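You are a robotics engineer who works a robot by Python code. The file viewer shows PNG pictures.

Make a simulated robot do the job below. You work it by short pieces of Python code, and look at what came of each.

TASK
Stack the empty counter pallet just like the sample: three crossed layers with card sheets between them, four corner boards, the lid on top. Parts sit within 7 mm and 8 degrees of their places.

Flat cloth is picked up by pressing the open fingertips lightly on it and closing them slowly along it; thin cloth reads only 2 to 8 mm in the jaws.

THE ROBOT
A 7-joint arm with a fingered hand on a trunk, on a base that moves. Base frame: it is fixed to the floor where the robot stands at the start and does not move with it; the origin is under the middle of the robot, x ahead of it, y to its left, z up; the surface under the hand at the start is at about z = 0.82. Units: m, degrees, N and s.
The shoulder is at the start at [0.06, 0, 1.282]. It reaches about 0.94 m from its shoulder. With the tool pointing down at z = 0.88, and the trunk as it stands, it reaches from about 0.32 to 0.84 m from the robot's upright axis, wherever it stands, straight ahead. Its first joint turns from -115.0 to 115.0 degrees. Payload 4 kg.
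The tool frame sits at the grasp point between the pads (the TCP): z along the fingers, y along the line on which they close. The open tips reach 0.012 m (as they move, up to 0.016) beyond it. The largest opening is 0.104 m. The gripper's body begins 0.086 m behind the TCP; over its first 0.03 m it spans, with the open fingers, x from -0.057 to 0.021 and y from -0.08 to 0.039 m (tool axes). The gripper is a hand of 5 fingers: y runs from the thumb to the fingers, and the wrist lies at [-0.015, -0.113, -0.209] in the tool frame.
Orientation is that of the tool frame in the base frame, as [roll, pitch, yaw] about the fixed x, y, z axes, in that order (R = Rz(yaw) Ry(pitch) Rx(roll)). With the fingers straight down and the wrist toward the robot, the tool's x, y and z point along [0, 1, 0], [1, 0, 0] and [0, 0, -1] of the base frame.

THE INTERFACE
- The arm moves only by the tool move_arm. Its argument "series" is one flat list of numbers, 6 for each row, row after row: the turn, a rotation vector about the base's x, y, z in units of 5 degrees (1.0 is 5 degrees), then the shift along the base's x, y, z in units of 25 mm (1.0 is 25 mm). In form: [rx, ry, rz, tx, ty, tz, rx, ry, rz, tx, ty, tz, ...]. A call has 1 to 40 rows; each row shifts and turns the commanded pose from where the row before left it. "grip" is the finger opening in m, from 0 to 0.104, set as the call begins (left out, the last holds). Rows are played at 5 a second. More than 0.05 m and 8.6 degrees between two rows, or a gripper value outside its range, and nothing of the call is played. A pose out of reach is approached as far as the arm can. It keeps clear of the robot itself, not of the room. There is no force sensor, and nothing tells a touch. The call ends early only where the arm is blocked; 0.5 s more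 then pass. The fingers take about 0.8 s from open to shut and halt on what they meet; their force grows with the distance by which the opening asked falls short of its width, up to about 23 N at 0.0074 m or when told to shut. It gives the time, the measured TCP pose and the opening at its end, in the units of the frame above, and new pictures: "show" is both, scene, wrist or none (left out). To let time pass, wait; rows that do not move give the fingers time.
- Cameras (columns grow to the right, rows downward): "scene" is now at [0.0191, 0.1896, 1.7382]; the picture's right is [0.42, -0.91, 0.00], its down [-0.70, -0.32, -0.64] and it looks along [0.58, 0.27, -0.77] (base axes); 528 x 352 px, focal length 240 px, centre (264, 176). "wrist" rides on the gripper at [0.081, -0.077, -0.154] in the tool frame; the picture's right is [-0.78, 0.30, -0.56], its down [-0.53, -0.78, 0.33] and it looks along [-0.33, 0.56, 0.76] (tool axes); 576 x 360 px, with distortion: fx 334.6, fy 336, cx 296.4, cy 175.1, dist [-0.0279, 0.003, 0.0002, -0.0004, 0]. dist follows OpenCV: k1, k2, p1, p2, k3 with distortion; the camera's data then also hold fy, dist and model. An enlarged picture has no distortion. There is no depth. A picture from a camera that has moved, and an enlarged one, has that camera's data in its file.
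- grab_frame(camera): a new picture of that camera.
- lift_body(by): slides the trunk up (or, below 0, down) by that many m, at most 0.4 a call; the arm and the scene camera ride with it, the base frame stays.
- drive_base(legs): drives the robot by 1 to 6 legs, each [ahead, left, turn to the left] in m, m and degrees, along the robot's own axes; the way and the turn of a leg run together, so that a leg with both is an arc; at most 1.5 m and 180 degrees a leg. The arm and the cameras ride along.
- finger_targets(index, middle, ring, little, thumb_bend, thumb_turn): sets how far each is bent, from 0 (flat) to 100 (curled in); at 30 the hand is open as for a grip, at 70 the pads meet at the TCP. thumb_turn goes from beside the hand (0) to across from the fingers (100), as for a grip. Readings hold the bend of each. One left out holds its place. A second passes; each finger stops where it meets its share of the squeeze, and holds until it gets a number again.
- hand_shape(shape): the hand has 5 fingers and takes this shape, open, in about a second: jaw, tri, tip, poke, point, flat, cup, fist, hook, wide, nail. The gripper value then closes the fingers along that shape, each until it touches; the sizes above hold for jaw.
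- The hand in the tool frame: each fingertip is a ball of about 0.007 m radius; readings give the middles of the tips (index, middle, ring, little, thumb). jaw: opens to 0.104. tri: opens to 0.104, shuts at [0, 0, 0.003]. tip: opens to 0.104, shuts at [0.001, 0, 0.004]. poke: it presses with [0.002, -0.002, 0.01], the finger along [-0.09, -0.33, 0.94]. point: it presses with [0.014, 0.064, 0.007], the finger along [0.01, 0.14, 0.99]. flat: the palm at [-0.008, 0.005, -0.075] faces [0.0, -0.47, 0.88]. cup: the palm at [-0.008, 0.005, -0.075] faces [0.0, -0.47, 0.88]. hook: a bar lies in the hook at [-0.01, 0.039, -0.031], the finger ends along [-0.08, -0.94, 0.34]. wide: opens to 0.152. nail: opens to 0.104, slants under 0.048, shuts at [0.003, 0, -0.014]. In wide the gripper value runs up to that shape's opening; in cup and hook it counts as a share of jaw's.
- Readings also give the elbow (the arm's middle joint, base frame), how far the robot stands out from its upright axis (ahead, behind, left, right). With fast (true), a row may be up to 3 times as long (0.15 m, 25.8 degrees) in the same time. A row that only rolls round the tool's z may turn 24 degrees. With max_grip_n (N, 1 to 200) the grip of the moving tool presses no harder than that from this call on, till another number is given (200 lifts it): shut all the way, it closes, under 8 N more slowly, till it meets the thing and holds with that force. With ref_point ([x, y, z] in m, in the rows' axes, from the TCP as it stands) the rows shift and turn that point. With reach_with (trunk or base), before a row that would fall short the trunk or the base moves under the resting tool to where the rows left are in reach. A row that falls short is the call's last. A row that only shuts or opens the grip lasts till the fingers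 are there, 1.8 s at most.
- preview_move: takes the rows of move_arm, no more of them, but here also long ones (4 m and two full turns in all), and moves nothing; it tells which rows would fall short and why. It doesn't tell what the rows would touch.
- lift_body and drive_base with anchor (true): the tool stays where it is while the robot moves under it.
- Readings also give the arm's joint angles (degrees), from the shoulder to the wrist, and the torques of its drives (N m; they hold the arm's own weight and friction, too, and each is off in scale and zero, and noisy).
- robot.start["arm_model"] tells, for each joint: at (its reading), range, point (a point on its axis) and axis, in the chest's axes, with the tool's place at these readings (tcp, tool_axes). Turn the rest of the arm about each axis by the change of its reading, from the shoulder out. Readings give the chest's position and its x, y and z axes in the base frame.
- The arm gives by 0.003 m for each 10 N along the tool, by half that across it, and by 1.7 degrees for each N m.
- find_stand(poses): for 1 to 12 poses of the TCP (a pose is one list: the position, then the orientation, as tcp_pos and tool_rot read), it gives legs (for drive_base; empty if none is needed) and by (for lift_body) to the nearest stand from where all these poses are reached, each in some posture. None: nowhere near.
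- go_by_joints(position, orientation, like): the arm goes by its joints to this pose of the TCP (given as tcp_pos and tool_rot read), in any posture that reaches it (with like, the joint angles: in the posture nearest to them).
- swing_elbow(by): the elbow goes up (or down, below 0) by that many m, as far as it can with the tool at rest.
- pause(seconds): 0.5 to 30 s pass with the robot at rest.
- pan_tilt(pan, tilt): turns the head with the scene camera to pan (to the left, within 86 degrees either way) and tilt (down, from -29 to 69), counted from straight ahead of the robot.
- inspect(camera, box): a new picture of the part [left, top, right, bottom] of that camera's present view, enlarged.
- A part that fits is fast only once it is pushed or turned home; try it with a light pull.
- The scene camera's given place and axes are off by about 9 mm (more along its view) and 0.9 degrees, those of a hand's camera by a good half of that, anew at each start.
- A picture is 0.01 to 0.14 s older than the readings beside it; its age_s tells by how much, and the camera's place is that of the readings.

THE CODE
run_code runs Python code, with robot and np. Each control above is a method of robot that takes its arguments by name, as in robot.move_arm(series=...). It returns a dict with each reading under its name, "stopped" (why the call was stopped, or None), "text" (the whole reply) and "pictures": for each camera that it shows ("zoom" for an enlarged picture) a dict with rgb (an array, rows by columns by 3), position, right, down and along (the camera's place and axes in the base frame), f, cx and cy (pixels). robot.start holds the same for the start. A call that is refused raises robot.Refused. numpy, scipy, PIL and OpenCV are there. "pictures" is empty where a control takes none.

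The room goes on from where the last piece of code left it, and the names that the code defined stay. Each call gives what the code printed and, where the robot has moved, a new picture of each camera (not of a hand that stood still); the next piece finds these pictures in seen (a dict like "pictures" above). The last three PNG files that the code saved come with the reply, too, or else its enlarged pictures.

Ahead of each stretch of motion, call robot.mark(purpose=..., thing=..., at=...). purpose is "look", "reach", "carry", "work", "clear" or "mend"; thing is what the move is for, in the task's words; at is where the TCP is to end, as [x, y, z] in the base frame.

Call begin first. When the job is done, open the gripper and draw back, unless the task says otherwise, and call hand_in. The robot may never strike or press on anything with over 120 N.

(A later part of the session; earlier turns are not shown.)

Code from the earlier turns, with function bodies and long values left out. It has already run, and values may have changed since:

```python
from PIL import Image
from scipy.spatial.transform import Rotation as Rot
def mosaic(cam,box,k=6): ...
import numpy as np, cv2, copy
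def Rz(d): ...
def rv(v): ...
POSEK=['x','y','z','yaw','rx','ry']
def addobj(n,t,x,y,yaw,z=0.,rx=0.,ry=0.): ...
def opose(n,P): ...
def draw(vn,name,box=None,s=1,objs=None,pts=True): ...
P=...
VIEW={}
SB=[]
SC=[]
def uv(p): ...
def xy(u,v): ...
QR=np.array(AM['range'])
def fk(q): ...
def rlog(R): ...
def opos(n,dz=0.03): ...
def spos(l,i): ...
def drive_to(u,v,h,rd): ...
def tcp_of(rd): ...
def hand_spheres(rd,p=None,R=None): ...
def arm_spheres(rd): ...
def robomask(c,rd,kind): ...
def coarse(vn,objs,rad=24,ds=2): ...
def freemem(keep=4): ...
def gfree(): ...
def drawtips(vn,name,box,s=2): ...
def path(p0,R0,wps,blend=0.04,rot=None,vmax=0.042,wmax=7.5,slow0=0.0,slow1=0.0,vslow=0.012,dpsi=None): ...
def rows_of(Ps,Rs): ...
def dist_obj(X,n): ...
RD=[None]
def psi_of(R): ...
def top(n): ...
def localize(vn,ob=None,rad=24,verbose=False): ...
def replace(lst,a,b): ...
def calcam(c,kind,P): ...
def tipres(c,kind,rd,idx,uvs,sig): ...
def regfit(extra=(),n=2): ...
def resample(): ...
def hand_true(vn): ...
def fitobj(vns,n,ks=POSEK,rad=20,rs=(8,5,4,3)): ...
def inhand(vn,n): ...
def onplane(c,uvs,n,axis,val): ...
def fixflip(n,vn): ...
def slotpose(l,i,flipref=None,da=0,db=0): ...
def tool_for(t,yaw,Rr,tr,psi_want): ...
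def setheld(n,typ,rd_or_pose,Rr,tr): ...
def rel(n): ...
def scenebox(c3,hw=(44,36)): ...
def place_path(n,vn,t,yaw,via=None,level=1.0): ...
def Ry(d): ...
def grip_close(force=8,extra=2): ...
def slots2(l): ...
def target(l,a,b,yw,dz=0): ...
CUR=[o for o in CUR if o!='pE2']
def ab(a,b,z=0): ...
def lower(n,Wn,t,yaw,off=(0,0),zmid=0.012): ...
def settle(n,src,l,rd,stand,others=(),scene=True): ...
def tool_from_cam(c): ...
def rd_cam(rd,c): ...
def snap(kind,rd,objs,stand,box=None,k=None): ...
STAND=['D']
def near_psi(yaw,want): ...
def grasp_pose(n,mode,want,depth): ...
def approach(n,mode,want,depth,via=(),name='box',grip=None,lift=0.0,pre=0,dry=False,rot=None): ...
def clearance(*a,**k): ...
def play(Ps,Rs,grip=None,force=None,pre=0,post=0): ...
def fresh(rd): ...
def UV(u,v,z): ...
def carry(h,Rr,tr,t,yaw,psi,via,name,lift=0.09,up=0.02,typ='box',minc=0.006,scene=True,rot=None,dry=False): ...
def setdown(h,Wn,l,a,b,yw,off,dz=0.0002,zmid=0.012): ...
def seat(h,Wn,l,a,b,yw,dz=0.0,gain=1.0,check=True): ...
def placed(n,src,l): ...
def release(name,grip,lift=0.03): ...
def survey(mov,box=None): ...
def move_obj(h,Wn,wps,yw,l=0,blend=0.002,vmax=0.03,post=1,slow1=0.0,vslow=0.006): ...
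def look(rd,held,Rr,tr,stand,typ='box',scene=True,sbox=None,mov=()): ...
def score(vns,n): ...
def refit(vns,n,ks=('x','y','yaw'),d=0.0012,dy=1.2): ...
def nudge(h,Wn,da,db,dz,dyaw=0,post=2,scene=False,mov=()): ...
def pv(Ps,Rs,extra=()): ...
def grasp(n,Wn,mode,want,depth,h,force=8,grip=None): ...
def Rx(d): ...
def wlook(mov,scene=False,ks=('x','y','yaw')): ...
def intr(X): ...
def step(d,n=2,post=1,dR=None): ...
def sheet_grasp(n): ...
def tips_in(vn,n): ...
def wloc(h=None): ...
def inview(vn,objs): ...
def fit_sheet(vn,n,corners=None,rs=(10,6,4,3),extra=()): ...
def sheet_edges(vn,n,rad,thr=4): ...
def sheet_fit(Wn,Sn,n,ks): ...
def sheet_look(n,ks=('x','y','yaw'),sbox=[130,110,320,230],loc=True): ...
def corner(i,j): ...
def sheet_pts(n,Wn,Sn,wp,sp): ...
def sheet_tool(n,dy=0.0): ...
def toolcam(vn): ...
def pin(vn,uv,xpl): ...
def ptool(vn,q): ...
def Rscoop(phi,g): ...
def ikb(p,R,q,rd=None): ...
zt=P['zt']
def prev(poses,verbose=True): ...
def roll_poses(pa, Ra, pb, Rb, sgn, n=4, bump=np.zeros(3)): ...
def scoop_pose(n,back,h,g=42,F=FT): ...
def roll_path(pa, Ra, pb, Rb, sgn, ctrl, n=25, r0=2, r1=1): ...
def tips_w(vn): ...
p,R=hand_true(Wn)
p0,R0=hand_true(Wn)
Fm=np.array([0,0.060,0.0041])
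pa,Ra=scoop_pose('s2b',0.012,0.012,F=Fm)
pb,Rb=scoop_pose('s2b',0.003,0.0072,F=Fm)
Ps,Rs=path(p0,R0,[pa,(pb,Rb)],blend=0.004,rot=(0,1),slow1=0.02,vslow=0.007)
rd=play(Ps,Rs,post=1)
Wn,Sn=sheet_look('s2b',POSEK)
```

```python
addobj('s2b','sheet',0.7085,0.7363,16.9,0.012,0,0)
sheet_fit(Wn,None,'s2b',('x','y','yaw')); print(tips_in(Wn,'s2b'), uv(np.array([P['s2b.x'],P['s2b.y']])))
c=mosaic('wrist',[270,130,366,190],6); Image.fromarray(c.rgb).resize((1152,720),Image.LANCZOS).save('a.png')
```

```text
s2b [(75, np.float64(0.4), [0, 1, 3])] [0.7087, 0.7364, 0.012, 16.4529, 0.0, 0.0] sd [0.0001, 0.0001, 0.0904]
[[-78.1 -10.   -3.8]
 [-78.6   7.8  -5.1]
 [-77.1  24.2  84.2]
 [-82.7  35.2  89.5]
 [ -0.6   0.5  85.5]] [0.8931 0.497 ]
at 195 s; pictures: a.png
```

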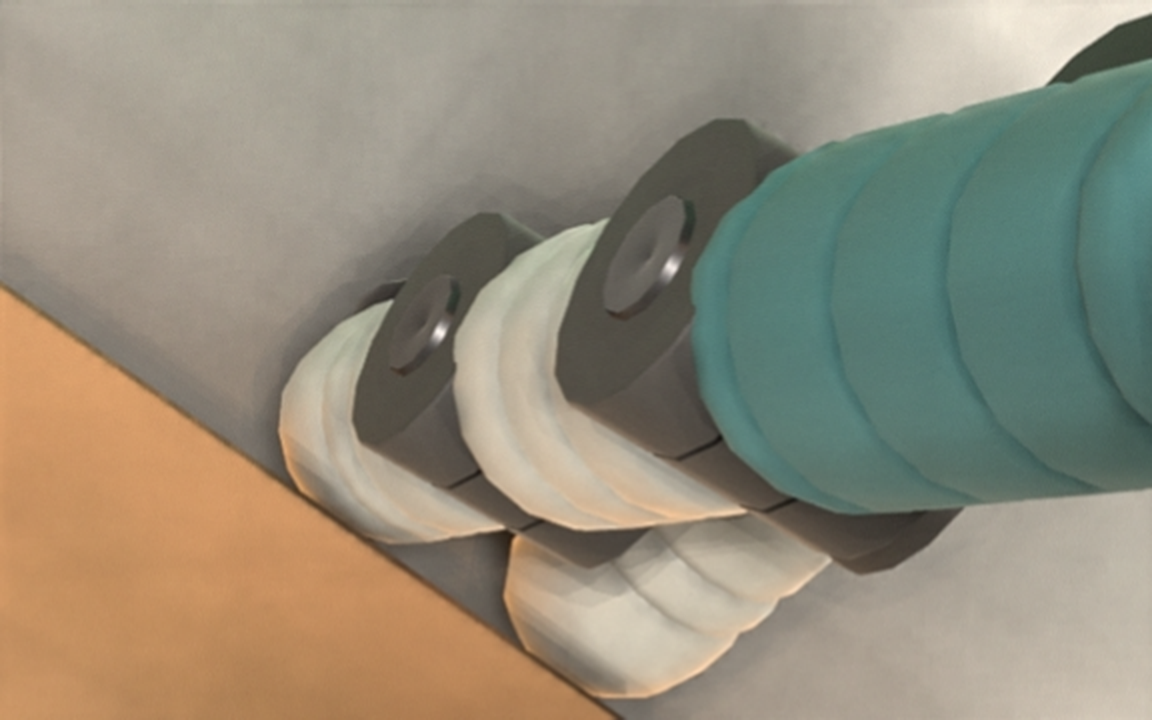

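```python
def about_tips(p0,R0,F,d,dg,n,phi=None):
    """shift the tool-fixed point F by d (a,b,z in the hand's heading) and pitch up by dg about it"""
    phi=np.degrees(np.arctan2(R0[1,2],R0[0,2])) if phi is None else phi; f0=p0+R0@F; D=Rz(phi)@np.array(d); ax=Rz(phi)@np.array([0,-1.,0]); Ps=[];Rs=[]
    for s in np.linspace(0,1,n+1):
        R=rv(ax*dg*s)@R0; Rs.append(R); Ps.append(f0+D*s-R@F)
    return np.array(Ps),Rs
pitch_of=lambda R:np.degrees(np.arcsin(-R[2,2]))
p0,R0=hand_true(Wn); Ps,Rs=about_tips(p0,R0,Fm,(0.018,0,0.004),5,5); print(pitch_of(R0),pitch_of(Rs[-1]),clearance(Ps,Rs,RD[0],skip=['s2b']))
robot.mark(purpose='reach',thing='card sheet',at=[float(x) for x in UV(0.925,0.497,zt+0.06)])
rd=play(Ps,Rs,grip=0.04,post=1); print(rd['fingertips'])
c=mosaic('wrist',[230,130,422,310],4); Image.fromarray(c.rgb).save('a.png')
c=mosaic('scene',[176,140,264,199],6); Image.fromarray(c.rgb).resize((1056,708),Image.LANCZOS).save('b.png')
```

```text
42.31672332637632 37.31672332637632 [('gB', (0.012, 0)), ('oA', (0.038, 0)), ('gA', (0.097, 5)), ('Stray', (0.099, 0))]
t 197.1 rows 6 err mm [-0.3  1.2 -0.7] deg [ 0.11 -0.4  -0.07] open 0.0394 q [-14.4, 80.5, 23.0, 34.2, -33.8, 53.9, -147.3]
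[[0.0088, 0.0265, 0.0044], [-0.0087, 0.0263, 0.0032], [-0.0247, -0.0073, -0.0558], [-0.0365, -0.0086, -0.0615], [-0.0002, -0.0265, 0.0032]]
at 197 s; pictures: scene, wrist, a.png, b.png
```

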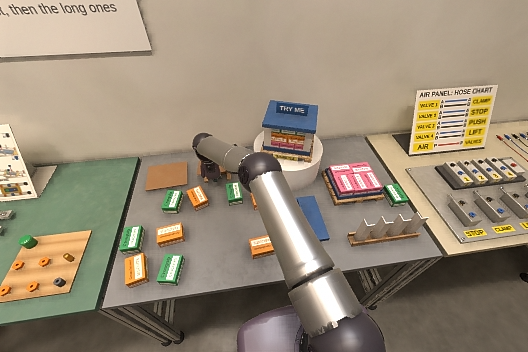

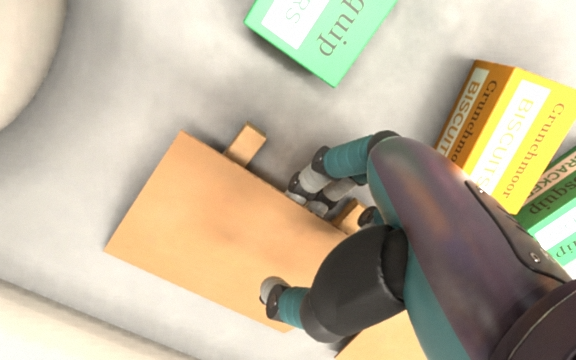

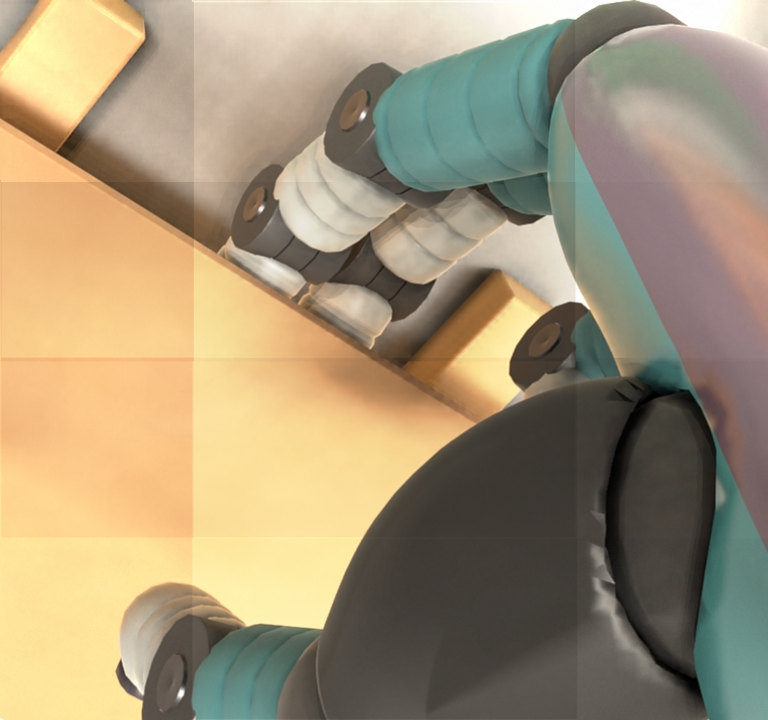

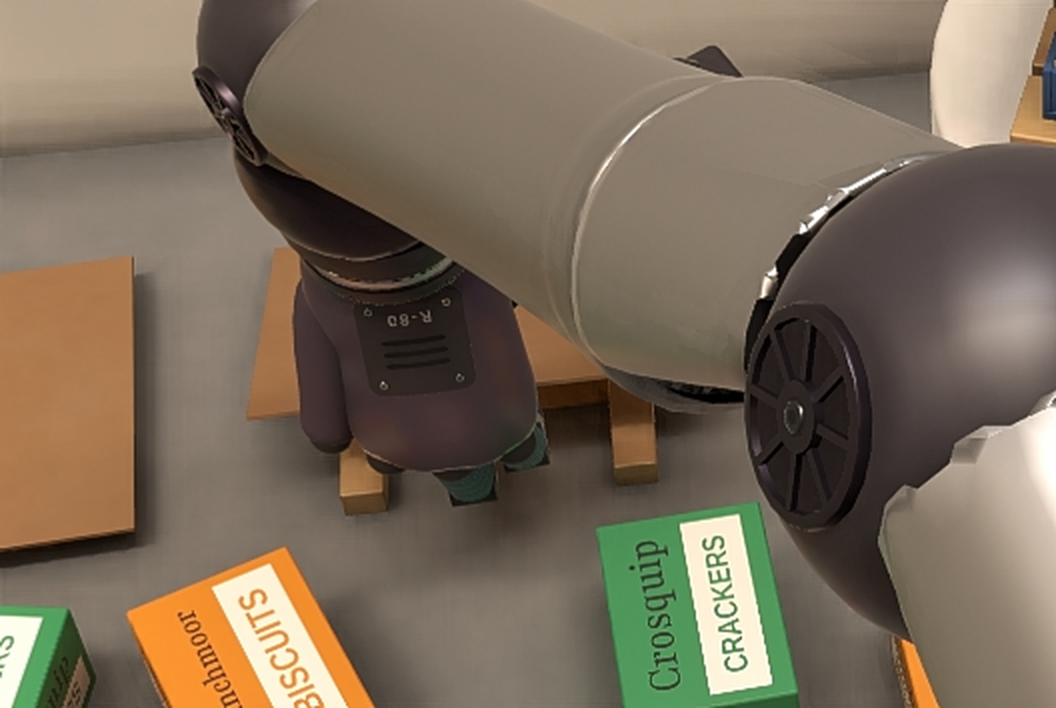

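```python
def two_views(n,sbox=[130,110,320,230]):
    rd=RD[0]; fx=[o for o in CUR if o not in SB+SC+[n]]; ob=list(dict.fromkeys(CUR+[n]))
    Wn=snap('wrist',rd,ob,STAND[0]); VIEW[Wn]['objs']=inview(Wn,ob)
    Sn=snap('scene',rd,ob,STAND[0],sbox); VIEW[Sn]['objs']=inview(Sn,ob); localize(Sn,inview(Sn,fx)); localize(Wn,inview(Wn,fx)); freemem(); return Wn,Sn
Wn,Sn=two_views('s2b')
addobj('s2b','sheet',*xy(0.925,0.497),16.5,0.025,0,0); w=Rz(16.5)@np.array([0,11.,0]); P['s2b.rx'],P['s2b.ry']=w[0],w[1]
draw(Wn,'a.png'); draw(Sn,'b.png')
```

```text
S78 coarse (array([ 0, -1]), np.float64(0.91)) corr [ 0.02 -0.29  0.37 -0.03  0.01 -0.01]
W77 coarse (array([1, 8]), np.float64(0.94)) corr [-0.23 -1.1  -0.34  0.06 -0.   -0.02]
at 197 s; pictures: a.png, b.png
```

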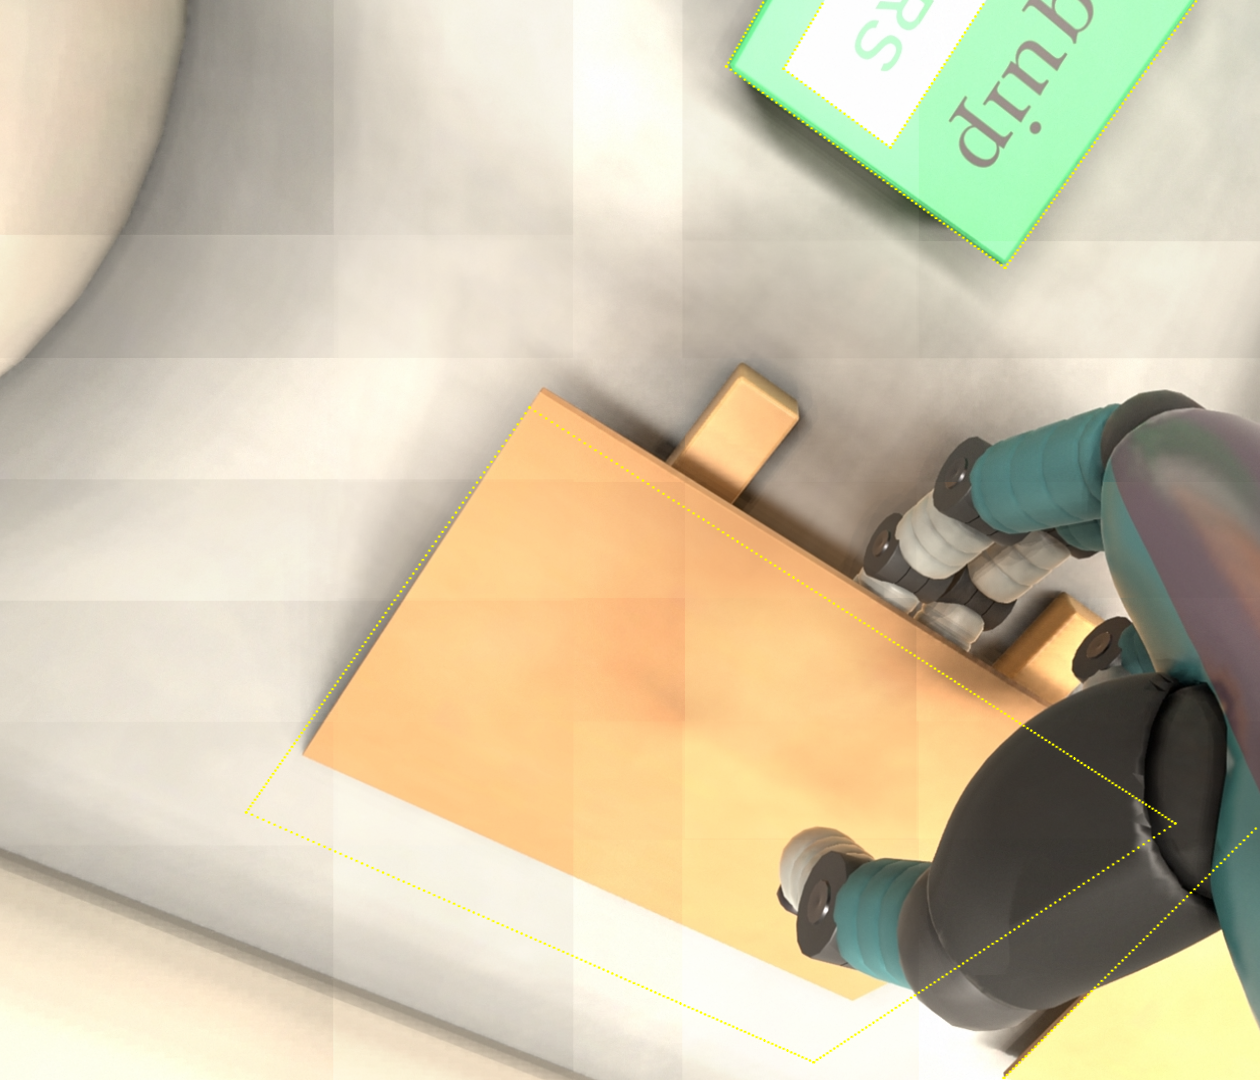

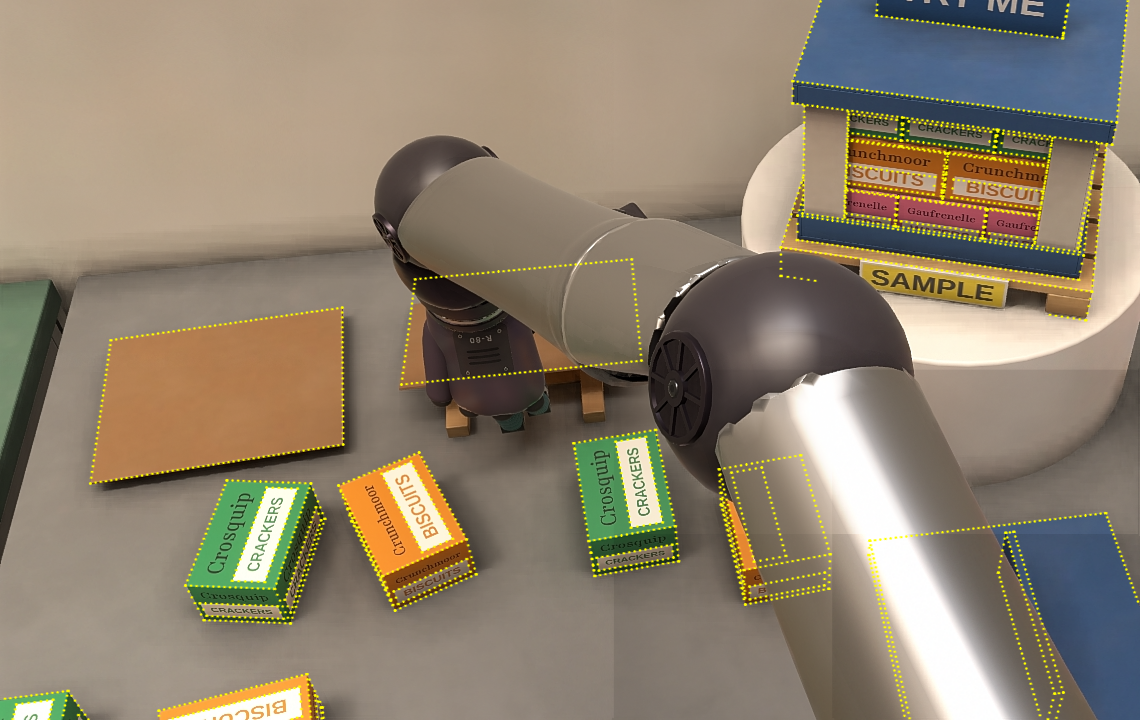

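```python
sheet_pts('s2b',Wn,Sn,[((-1,-1),(541,392)),((1,-1),(303,754)),((1,1),(852,1000))],[((-1,1),(399,388)),((1,1),(413,304))])
Ro,to=opose('s2b',P); print([np.round(uv((Ro@np.array([i*0.072,j*0.087,0])+to)[:2]),4) for i,j in ((-1,1),(-1,-1),(1,1),(1,-1))])
draw(Wn,'a.png')
```

```text
fit n 10 med|r| 0.13 out>2: 0.00
fit n 81 med|r| 0.08 out>2: 0.00
fit n 80 med|r| 0.07 out>2: 0.00
s2b [0.7274, 0.7438, 0.0233, 17.8954, -5.8867, 18.1282]
[[ -60.7   -9.1   -6.9]
 [ -61.6    8.4   -6.3]
 [-107.3   24.5   43.9]
 [-112.2   36.4   46.9]
 [ -45.5   -0.6   43.9]]
corner heights [0.0468, 0.0469, -0.0003, -0.0002]
(array([[-0.0105, -0.9999, -0.0064],
       [-0.3061,  0.0093, -0.9519],
       [ 0.9519, -0.008 , -0.3062]]), array([-0.001 ,  0.0014,  0.0599]))
[array([0.8437, 0.5845]), array([0.8464, 0.4105]), array([0.9798, 0.5866]), array([0.9825, 0.4126])]
at 197 s; pictures: a.png
```

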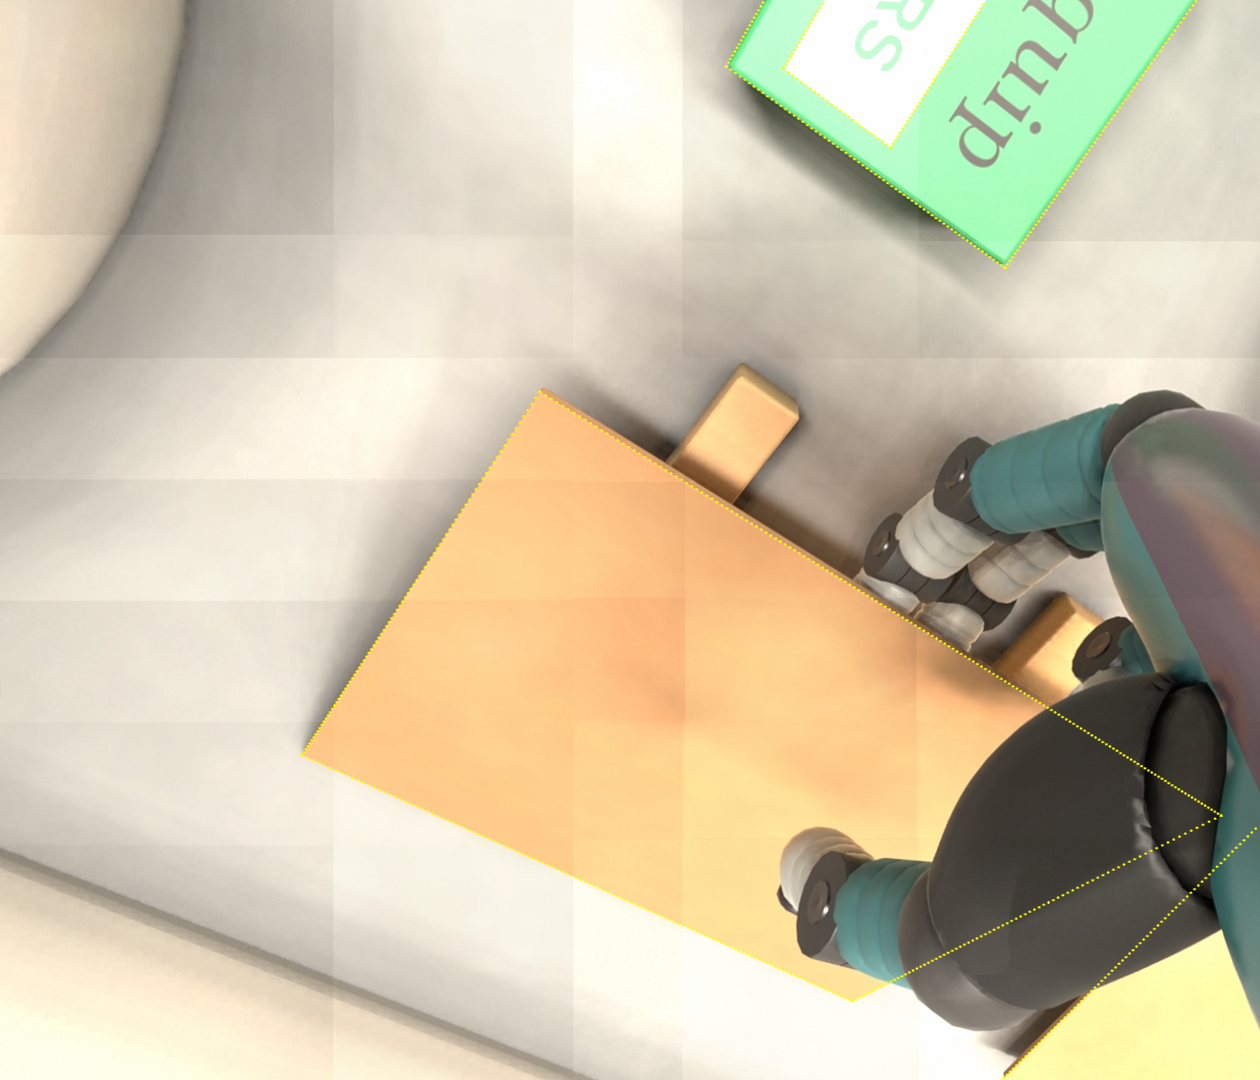

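```python
p0,R0=hand_true(Wn); F=np.array([0,0.0264,0.004]); Ps,Rs=about_tips(p0,R0,F,(0.0,0,-0.003),11,2)
print(clearance(Ps,Rs,RD[0],skip=['s2b']))
rd=play(Ps,Rs,grip=0.0,force=18,post=3); print(rd['fingertips'])
Wn,Sn=two_views('s2b')
draw(Wn,'a.png'); draw(Sn,'b.png')
```

```text
[('gB', (0.014, 2)), ('oA', (0.02, 2)), ('gA', (0.089, 2)), ('Stray', (0.1, 0))]
t 198.8 rows 5 err mm [-0.1  0.9 -0.4] deg [-0.1  -0.12 -0.14] open 0.0023 q [-15.5, 74.7, 16.6, 50.8, -43.3, 35.2, -131.8]
[[0.0084, 0.0087, 0.004], [-0.0075, 0.003, 0.0038], [-0.0247, -0.0073, -0.0558], [-0.0365, -0.0086, -0.0615], [0.0003, -0.0105, 0.0034]]
S80 coarse (array([0, 0]), np.float64(0.92)) corr [ 0.03 -0.26  0.33 -0.03  0.01 -0.01]
W79 coarse (array([ 0, 10]), np.float64(0.88)) corr [ 0.05 -1.59 -0.41  0.01 -0.01  0.04]
at 199 s; pictures: scene, wrist, a.png, b.png
```

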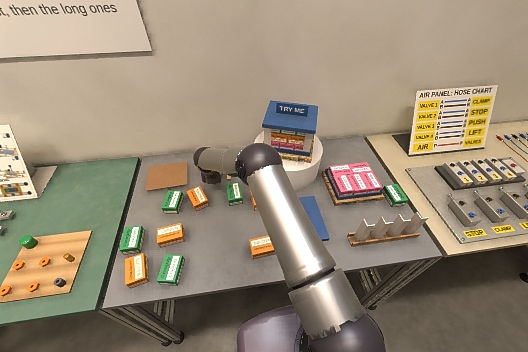

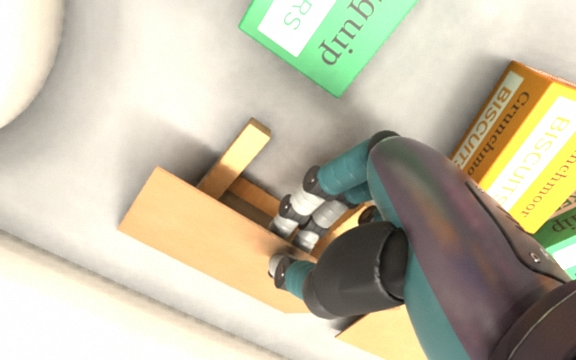

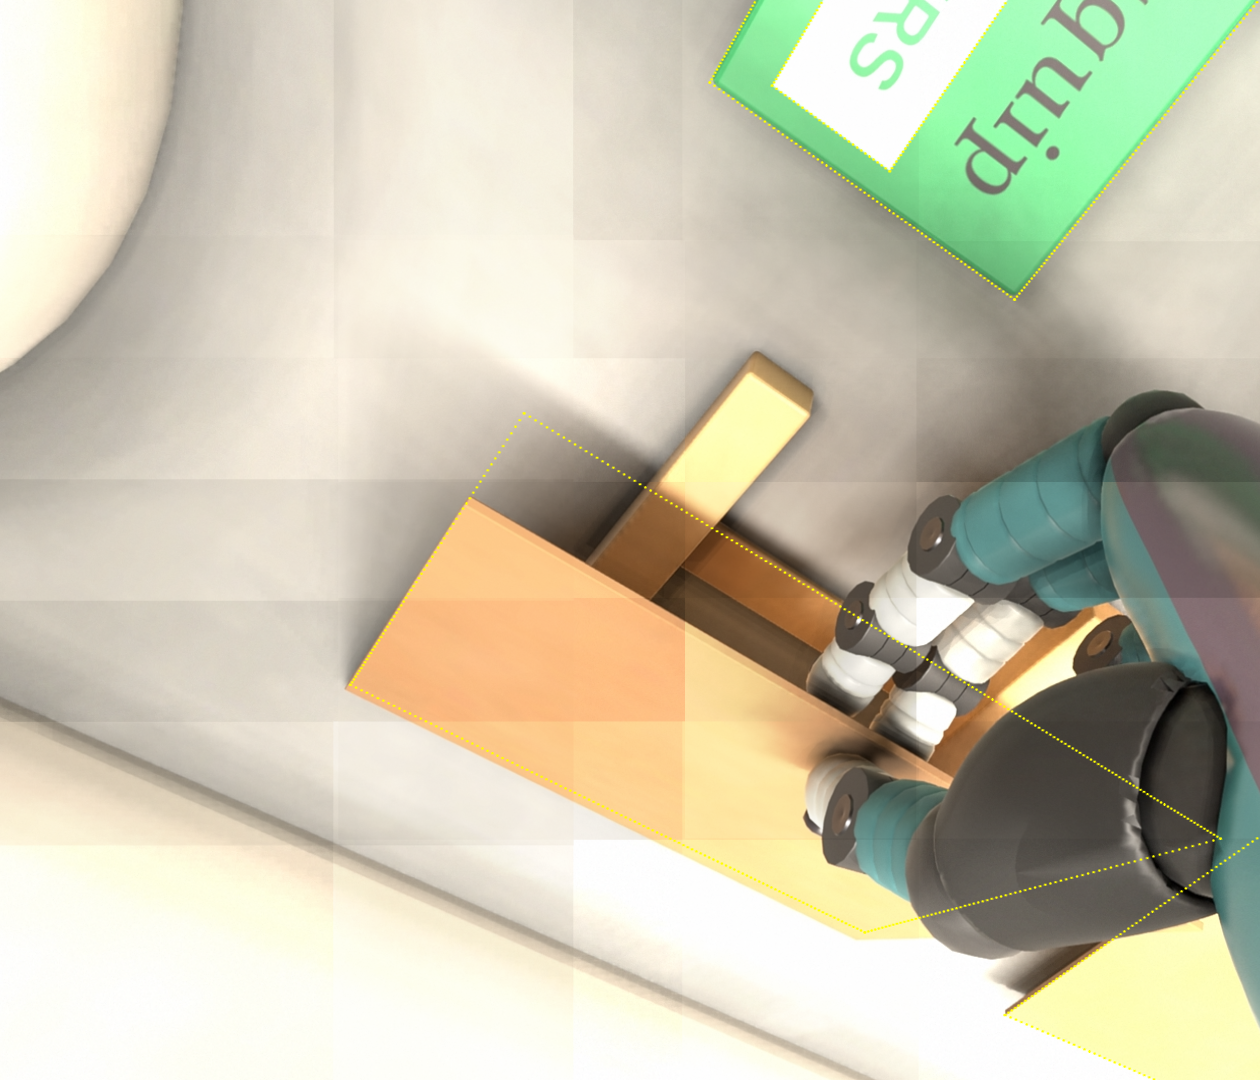

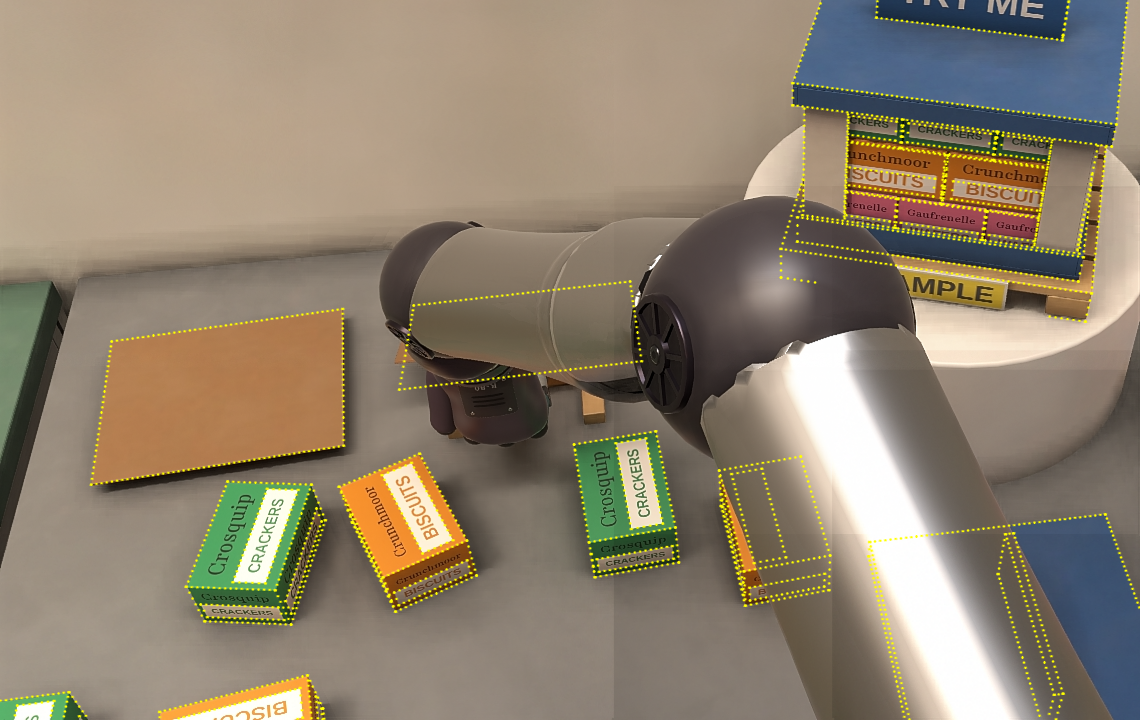

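```python
sheet_pts('s2b',Wn,Sn,[((-1,-1),(468,502)),((1,-1),(346,688)),((1,1),(857,940))],[((-1,1),(394,362))])
draw(Wn,'a.png',box=[300,400,1100,1000],s=1.5)
```

```text
fit n 8 med|r| 0.02 out>2: 0.00
fit n 83 med|r| 0.06 out>2: 0.01
fit n 83 med|r| 0.08 out>2: 0.00
s2b [0.7337, 0.7456, 0.0322, 17.5412, -7.5836, 25.0729]
[[ -60.3   -8.9  -10.3]
 [ -60.4    7.    -4.6]
 [-119.9   24.8    5.3]
 [-125.5   36.6    6.5]
 [ -61.    -0.7    8.9]]
corner heights [0.0644, 0.0635, 0.0009, -0.0001]
(array([[-0.0087, -1.    ,  0.0025],
       [ 0.0064, -0.0026, -1.    ],
       [ 0.9999, -0.0086,  0.0064]]), array([-0.001 , -0.0012,  0.0643]))
at 199 s; pictures: a.png
```

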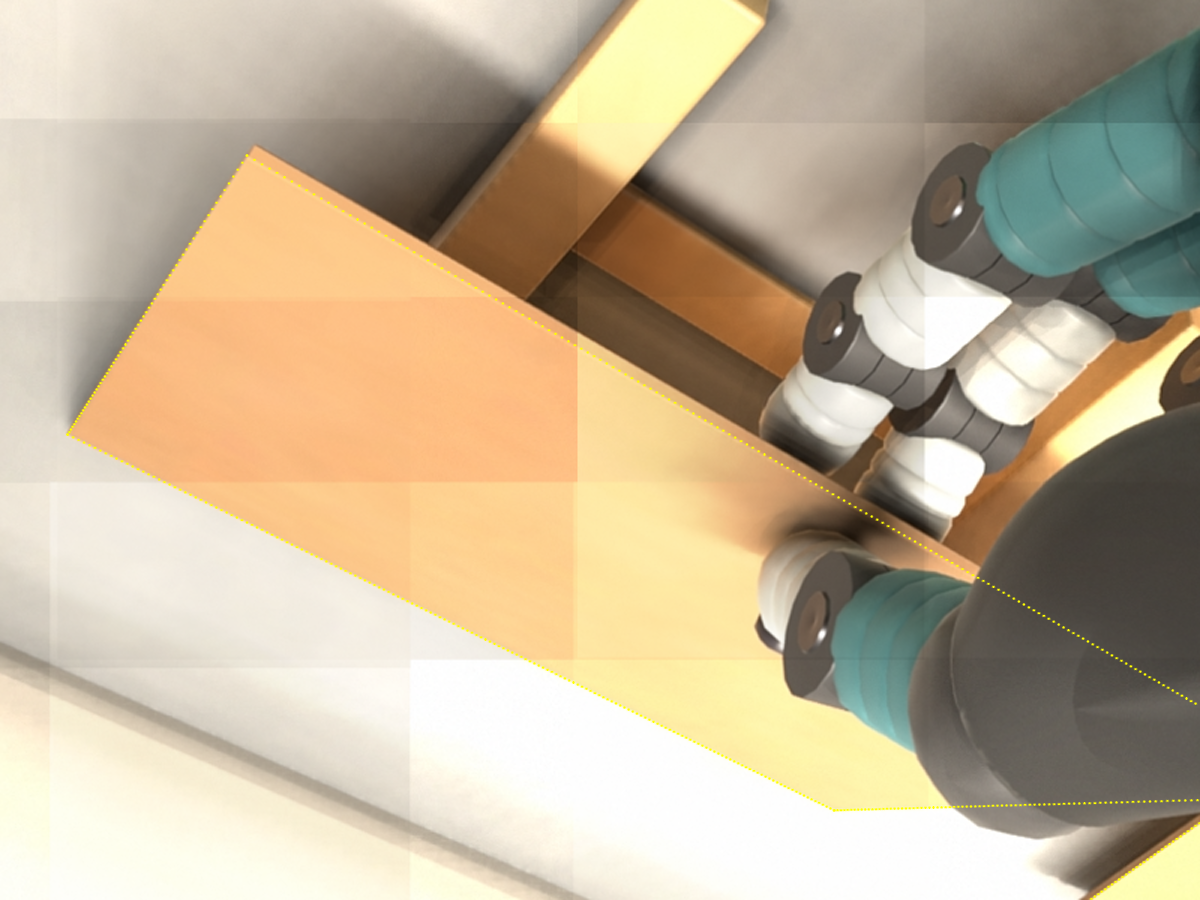

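```python
Rr,tr=inhand(Wn,'s2b'); p0,R0=hand_true(Wn)
robot.mark(purpose='carry',thing='card sheet',at=[float(x) for x in UV(0.636,-0.075,0.94)])
Ps,Rs=about_tips(p0,R0,np.zeros(3),(-0.012,0,0.035),9,4)
rd=play(Ps,Rs); print(rd['fingertips'])
Wn,Sn=two_views('s2b'); setheld('s2b','sheet',hand_true(Wn),Rr,tr)
draw(Wn,'a.png'); draw(Sn,'b.png')
```

```text
t 200.4 rows 4 err mm [0.9 0.  1.7] deg [-0.14  0.24  0.02] open 0.0 q [-21.6, 66.6, 4.7, 63.9, -49.7, 22.8, -115.7]
[[0.0077, 0.004, 0.0028], [-0.0099, 0.0012, 0.0037], [-0.0248, -0.0064, -0.065], [-0.037, -0.0055, -0.0697], [0.0008, -0.0077, 0.0022]]
S82 coarse (array([0, 0]), np.float64(0.91)) corr [ 0.02 -0.28  0.38 -0.03  0.   -0.01]
W81 coarse (array([-2, 16]), np.float64(0.96)) corr [ 0.24 -2.32 -0.75  0.16  0.03 -0.  ]
at 200 s; pictures: scene, wrist, a.png, b.png
```

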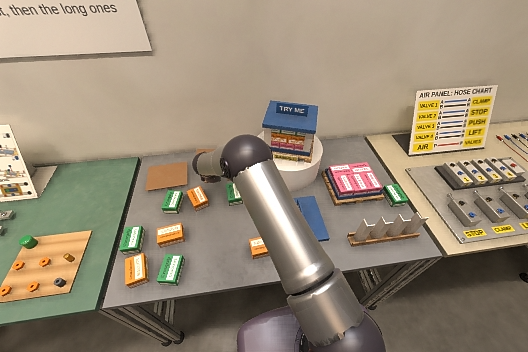

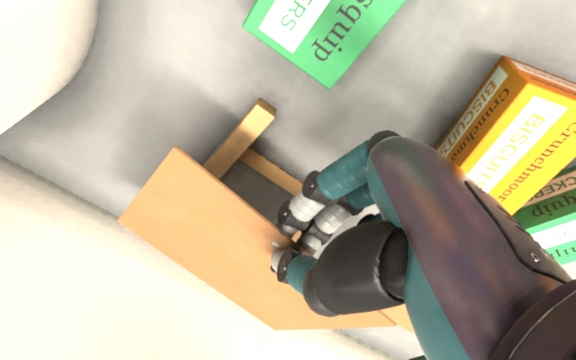

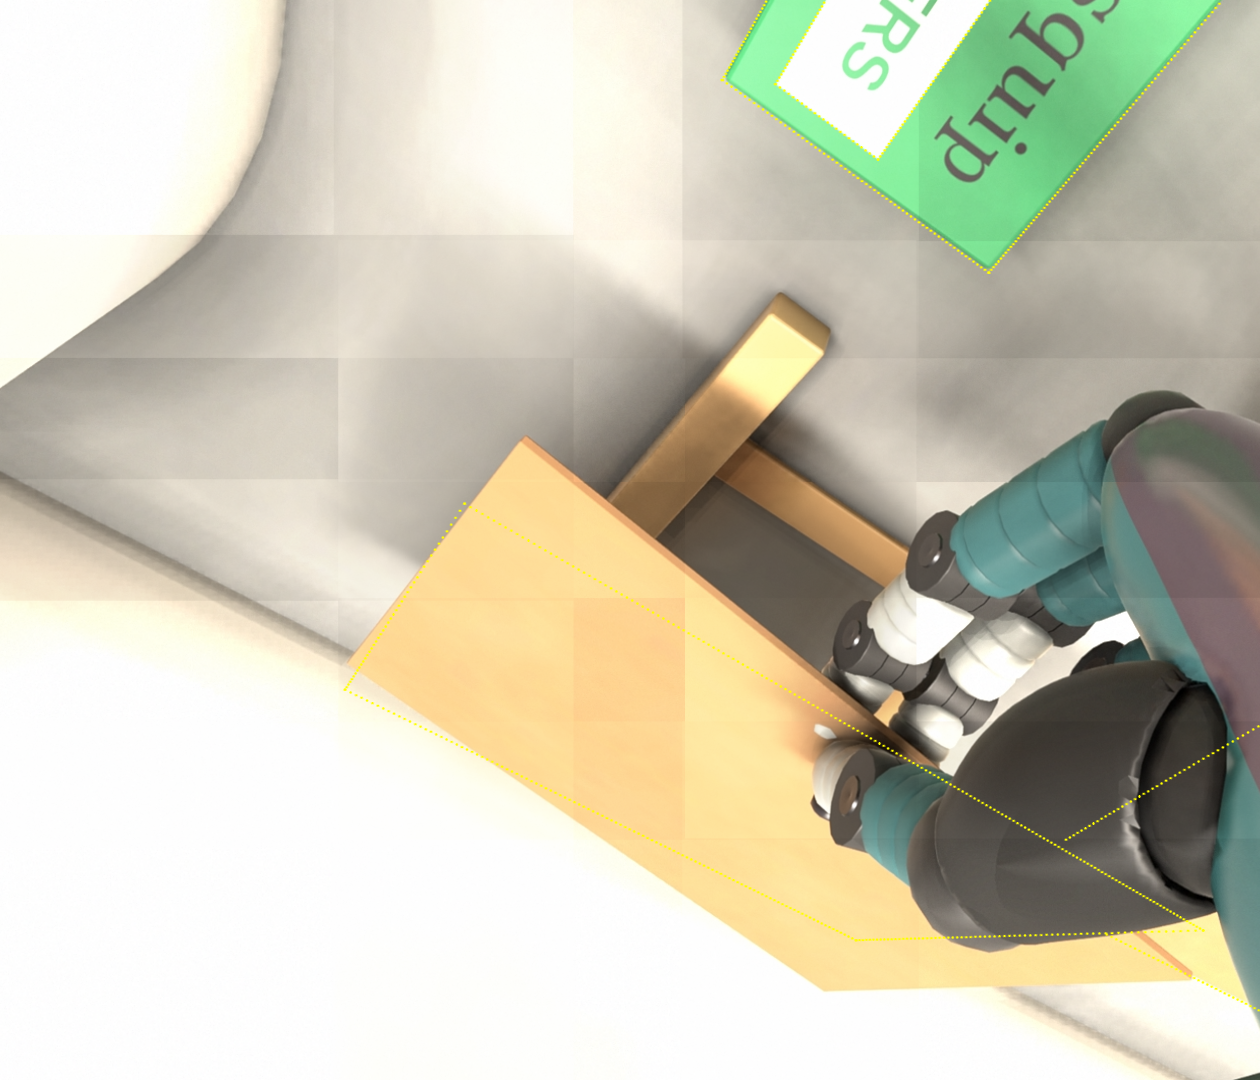

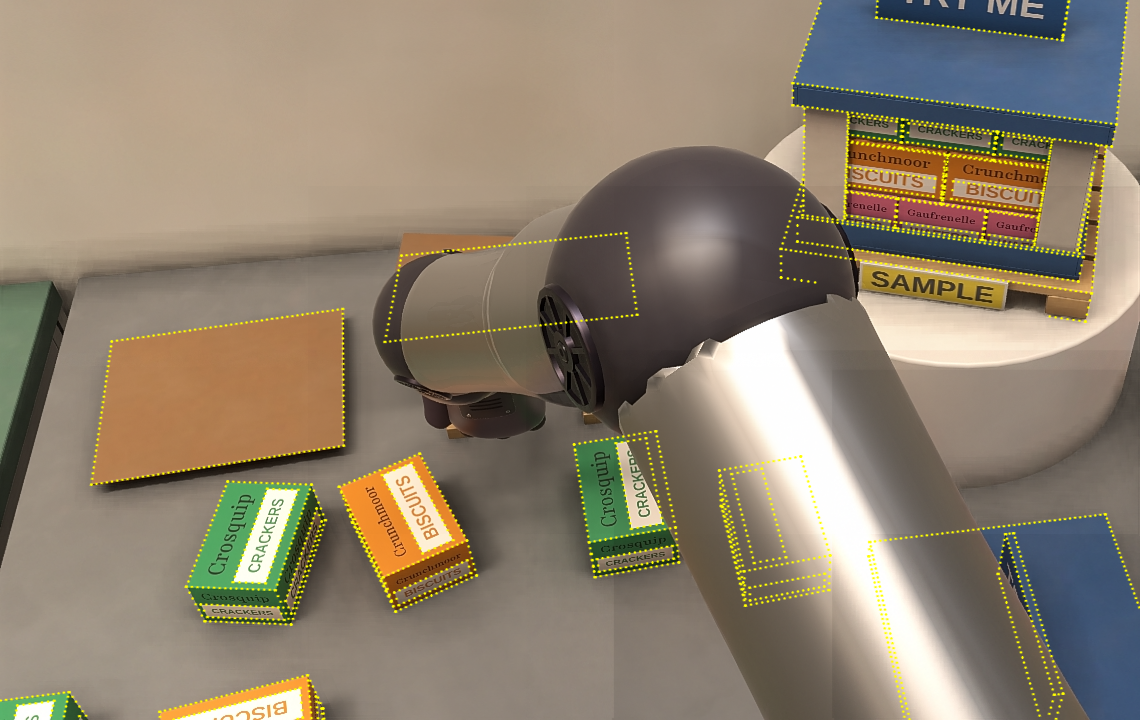

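```python
sheet_pts('s2b',Wn,Sn,[((-1,-1),(523,439)),((1,-1),(347,662)),((1,1),(824,991)),((-1,1),(1189,979))],[((1,1),(403,234))])
Rr,tr=inhand(Wn,'s2b')
if 's2b' in CUR: CUR.remove('s2b')
print(Rot.from_matrix(np.array([[0,-1,0],[0,0,-1],[1,0,0.]]).T@Rr).as_euler('xyz',degrees=True))
```

```text
fit n 10 med|r| 0.72 out>2: 0.00
fit n 89 med|r| 0.09 out>2: 0.00
fit n 89 med|r| 0.09 out>2: 0.00
s2b [0.7255, 0.741, 0.0791, 14.5123, 3.1577, 15.9632]
[[ -60.2   -9.5   -3.9]
 [ -59.7    8.3   -3.6]
 [-128.4   22.7    5.2]
 [-133.5   34.5    2.9]
 [ -60.5   -1.1    6.7]]
corner heights [0.1078, 0.0867, 0.0715, 0.0503]
(array([[ 0.0277, -0.9904,  0.1356],
       [-0.045 , -0.1368, -0.9896],
       [ 0.9986,  0.0213, -0.0484]]), array([ 0.0005, -0.0039,  0.063 ]))
[ 7.8706 -2.5814 -1.5888]
at 200 s; pictures: none, as the robot has not moved
```

```python
def sheet_target(l,o,tau,dz=0.0,b=0.0):
    """sheet on top of layer l, its far edge o short of its place and dz over the boxes, near edge raised by tau"""
    t,yaw=target(l,0,0,0,0.040); Ro=Rz(yaw)@Ry(tau); foot=t+ab(P['sa']/2-o,b,dz); return Ro,foot-Ro@np.array([P['sa']/2,0,0])
def tool_of(Ro,to,Rr,tr):
    R=Ro@Rr.T; return to-R@tr,R
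print(Ry(10)@[1,0,0], zt+P['Stray.z'])
ph,Rh=tool_of(*sheet_target(0,0.017,14,0.035),Rr,tr); print(uv(ph[:2]),ph[2],pitch_of(Rh))
p0,R0=hand_true(Wn); Rmid=tool_of(*sheet_target(0,0.017,5),Rr,tr)[1]
def multi_path(p0,R0,pts,keys,blend=0.07,vmax=0.036,slow0=0.0,slow1=0.0):
    """positions through pts; keys: [(share of the way, R)]"""
    Ps,_=path(p0,R0,list(pts[:-1])+[(pts[-1],R0)],blend=blend,vmax=vmax,slow0=slow0,slow1=slow1)
    s=np.r_[0,np.cumsum(np.linalg.norm(np.diff(Ps,axis=0),axis=1))]; s/=s[-1]; ks=[(0,R0)]+list(keys); Rs=[]
    for x in s:
        i=min(max(j for j in range(len(ks)) if ks[j][0]<=x+1e-9),len(ks)-2); (a,Ra),(b,Rb)=ks[i],ks[i+1]
        Rs.append(rv(np.degrees(rlog(Rb@Ra.T))*min(1,(x-a)/(b-a)))@Ra)
    return Ps,Rs
Ps,Rs=multi_path(p0,R0,[UV(0.80,0.497,0.98),UV(0.60,0.46,1.03),UV(0.585,0.0,1.03),UV(0.61,-0.075,1.0),ph],[(0.3,Rmid),(0.75,Rmid),(1,Rh)])
print(len(Ps),clearance(Ps,Rs,RD[0],held=('sheet',Rr,tr))); pv(Ps,Rs)
Q=np.array(RD[0]['chest axes']).T; c0=np.array(RD[0]['chest position']); rs=np.random.RandomState(0); out=[]
pl,Rl=tool_of(*sheet_target(0,0.017,14,0),Rr,tr)
for k in range(150):
    q,e=ikb(pl,Rl,rs.uniform(QR[:,0],QR[:,1]))
    if e<5e-4: el=Q@fk(q)[2][3]+c0; out.append((round(el[2],2),np.round(uv(el[:2]),2).tolist(),np.round(q).tolist()))
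for o in sorted(out)[::max(1,len(out)//20)]: print(o)
```

```text
[ 0.9848  0.     -0.1736] 0.9493432344294961
[ 0.6427 -0.0762] 0.9572326198436578 16.770587747480356
28 [('gB', (0.034, 0)), ('b1', (0.034, 27)), ('oA', (0.037, 0)), ('L04', (0.037, 27))]
every row is in reach

(np.float64(0.89), [0.22, 0.08], [69.0, 145.0, 147.0, 97.0, 35.0, -90.0, -29.0])
(np.float64(0.9), [0.2, 0.06], [75.0, 142.0, 138.0, 97.0, 39.0, -87.0, -25.0])
(np.float64(0.94), [0.41, 0.26], [2.0, 132.0, -118.0, 97.0, -11.0, -100.0, -73.0])
(np.float64(1.0), [0.14, -0.03], [92.0, 120.0, 104.0, 97.0, 58.0, -69.0, -9.0])
(np.float64(1.1), [0.49, 0.3], [-5.0, 101.0, -86.0, 97.0, -42.0, -86.0, -101.0])
(np.float64(1.2), [0.5, 0.28], [-2.0, 86.0, -72.0, 97.0, -54.0, -74.0, -111.0])
(np.float64(1.28), [0.48, 0.24], [5.0, 72.0, -56.0, 97.0, 116.0, 60.0, 60.0])
(np.float64(1.29), [0.19, -0.06], [83.0, 70.0, 55.0, 97.0, -85.0, 18.0, -172.0])
(np.float64(1.29), [0.19, -0.06], [83.0, 70.0, 55.0, 97.0, -85.0, 18.0, -172.0])
(np.float64(1.32), [0.21, -0.04], [78.0, 65.0, 47.0, 97.0, 105.0, -12.0, 4.0])
(np.float64(1.33), [0.45, 0.2], [14.0, 62.0, -42.0, 97.0, 108.0, 49.0, 55.0])
(np.float64(1.34), [0.44, 0.19], [16.0, 61.0, -39.0, 97.0, 107.0, 47.0, 54.0])
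(np.float64(1.35), [0.25, -0.01], [71.0, 59.0, 36.0, 97.0, -31.0, 5.0, 148.0])
(np.float64(1.36), [0.25, -0.01], [69.0, 58.0, 33.0, 97.0, -2.0, 4.0, 120.0])
(np.float64(1.36), [0.25, -0.01], [70.0, 59.0, 34.0, 97.0, 164.0, -4.0, -47.0])
(np.float64(1.36), [0.26, -0.01], [69.0, 58.0, 32.0, 97.0, 3.0, 4.0, 115.0])
(np.float64(1.36), [0.26, -0.0], [67.0, 57.0, 30.0, 97.0, 23.0, 4.0, 96.0])
(np.float64(1.36), [0.26, -0.0], [68.0, 57.0, 31.0, 97.0, -164.0, -4.0, -77.0])
(np.float64(1.36), [0.42, 0.16], [22.0, 57.0, -30.0, 97.0, -78.0, -40.0, -129.0])
(np.float64(1.37), [0.27, 0.01], [65.0, 56.0, 28.0, 97.0, 42.0, 5.0, 79.0])
(np.float64(1.38), [0.29, 0.02], [60.0, 54.0, 21.0, 97.0, -114.0, -9.0, -121.0])
(np.float64(1.38), [0.31, 0.04], [56.0, 53.0, 15.0, 97.0, 77.0, 13.0, 52.0])
(np.float64(1.39), [0.34, 0.07], [45.0, 52.0, 1.0, 97.0, -92.0, -21.0, -132.0])
at 200 s; pictures: scene, wrist
```

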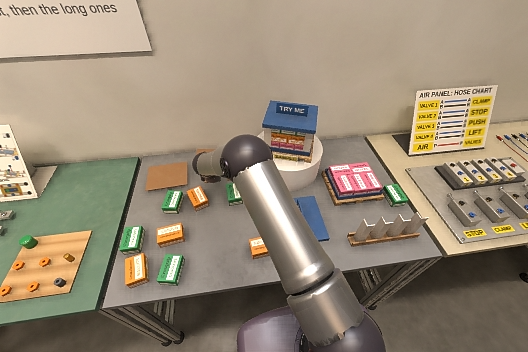

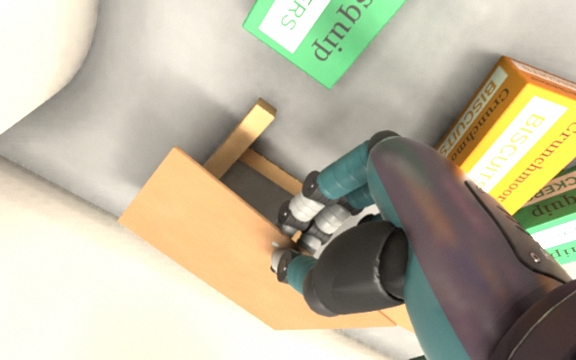

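```python
rd=play(Ps,Rs,force=12); print(rd['fingertips'],rd['elbow'])
def hsheet(n,Rr,tr,sbox=None,fitit=True):
    rd=RD[0]; setheld(n,'sheet',rd,Rr,tr); fx=[o for o in CUR if o not in SB+SC+[n]]; ob=list(dict.fromkeys(CUR+[n]))
    Wn=snap('wrist',rd,ob,STAND[0]); VIEW[Wn]['objs']=inview(Wn,ob); localize(Wn,inview(Wn,fx)); setheld(n,'sheet',hand_true(Wn),Rr,tr)
    Sn=snap('scene',rd,ob,STAND[0],sbox or scenebox(np.r_[xy(0.66,-0.02),0.9],(84,56))); VIEW[Sn]['objs']=inview(Sn,ob); localize(Sn,inview(Sn,fx)); freemem()
    return Wn,Sn
Wn,Sn=hsheet('s2b',Rr,tr); draw(Wn,'a.png'); draw(Sn,'b.png')
```

```text
t 206.9 rows 27 err mm [-0.2  1.6  0.7] deg [ 0.49 -0.25  0.04] open 0.0005 q [-1.6, 78.9, -71.9, 97.9, -60.0, -73.1, -111.1]
[[0.0079, 0.005, 0.0024], [-0.0125, 0.0013, 0.0033], [-0.0249, -0.005, -0.0659], [-0.0376, -0.0052, -0.0703], [-0.0015, -0.0081, 0.0018]] [0.3849, 0.4107, 1.2386]
W83 coarse (array([-5,  5]), np.float64(0.87)) corr [ 1.2  -0.51 -0.17  0.2  -0.   -0.  ]
S84 coarse (array([ 0, -1]), np.float64(0.64)) corr [ 0.01  0.02  0.14 -0.01  0.01  0.01]
at 207 s; pictures: scene, wrist, a.png, b.png
```

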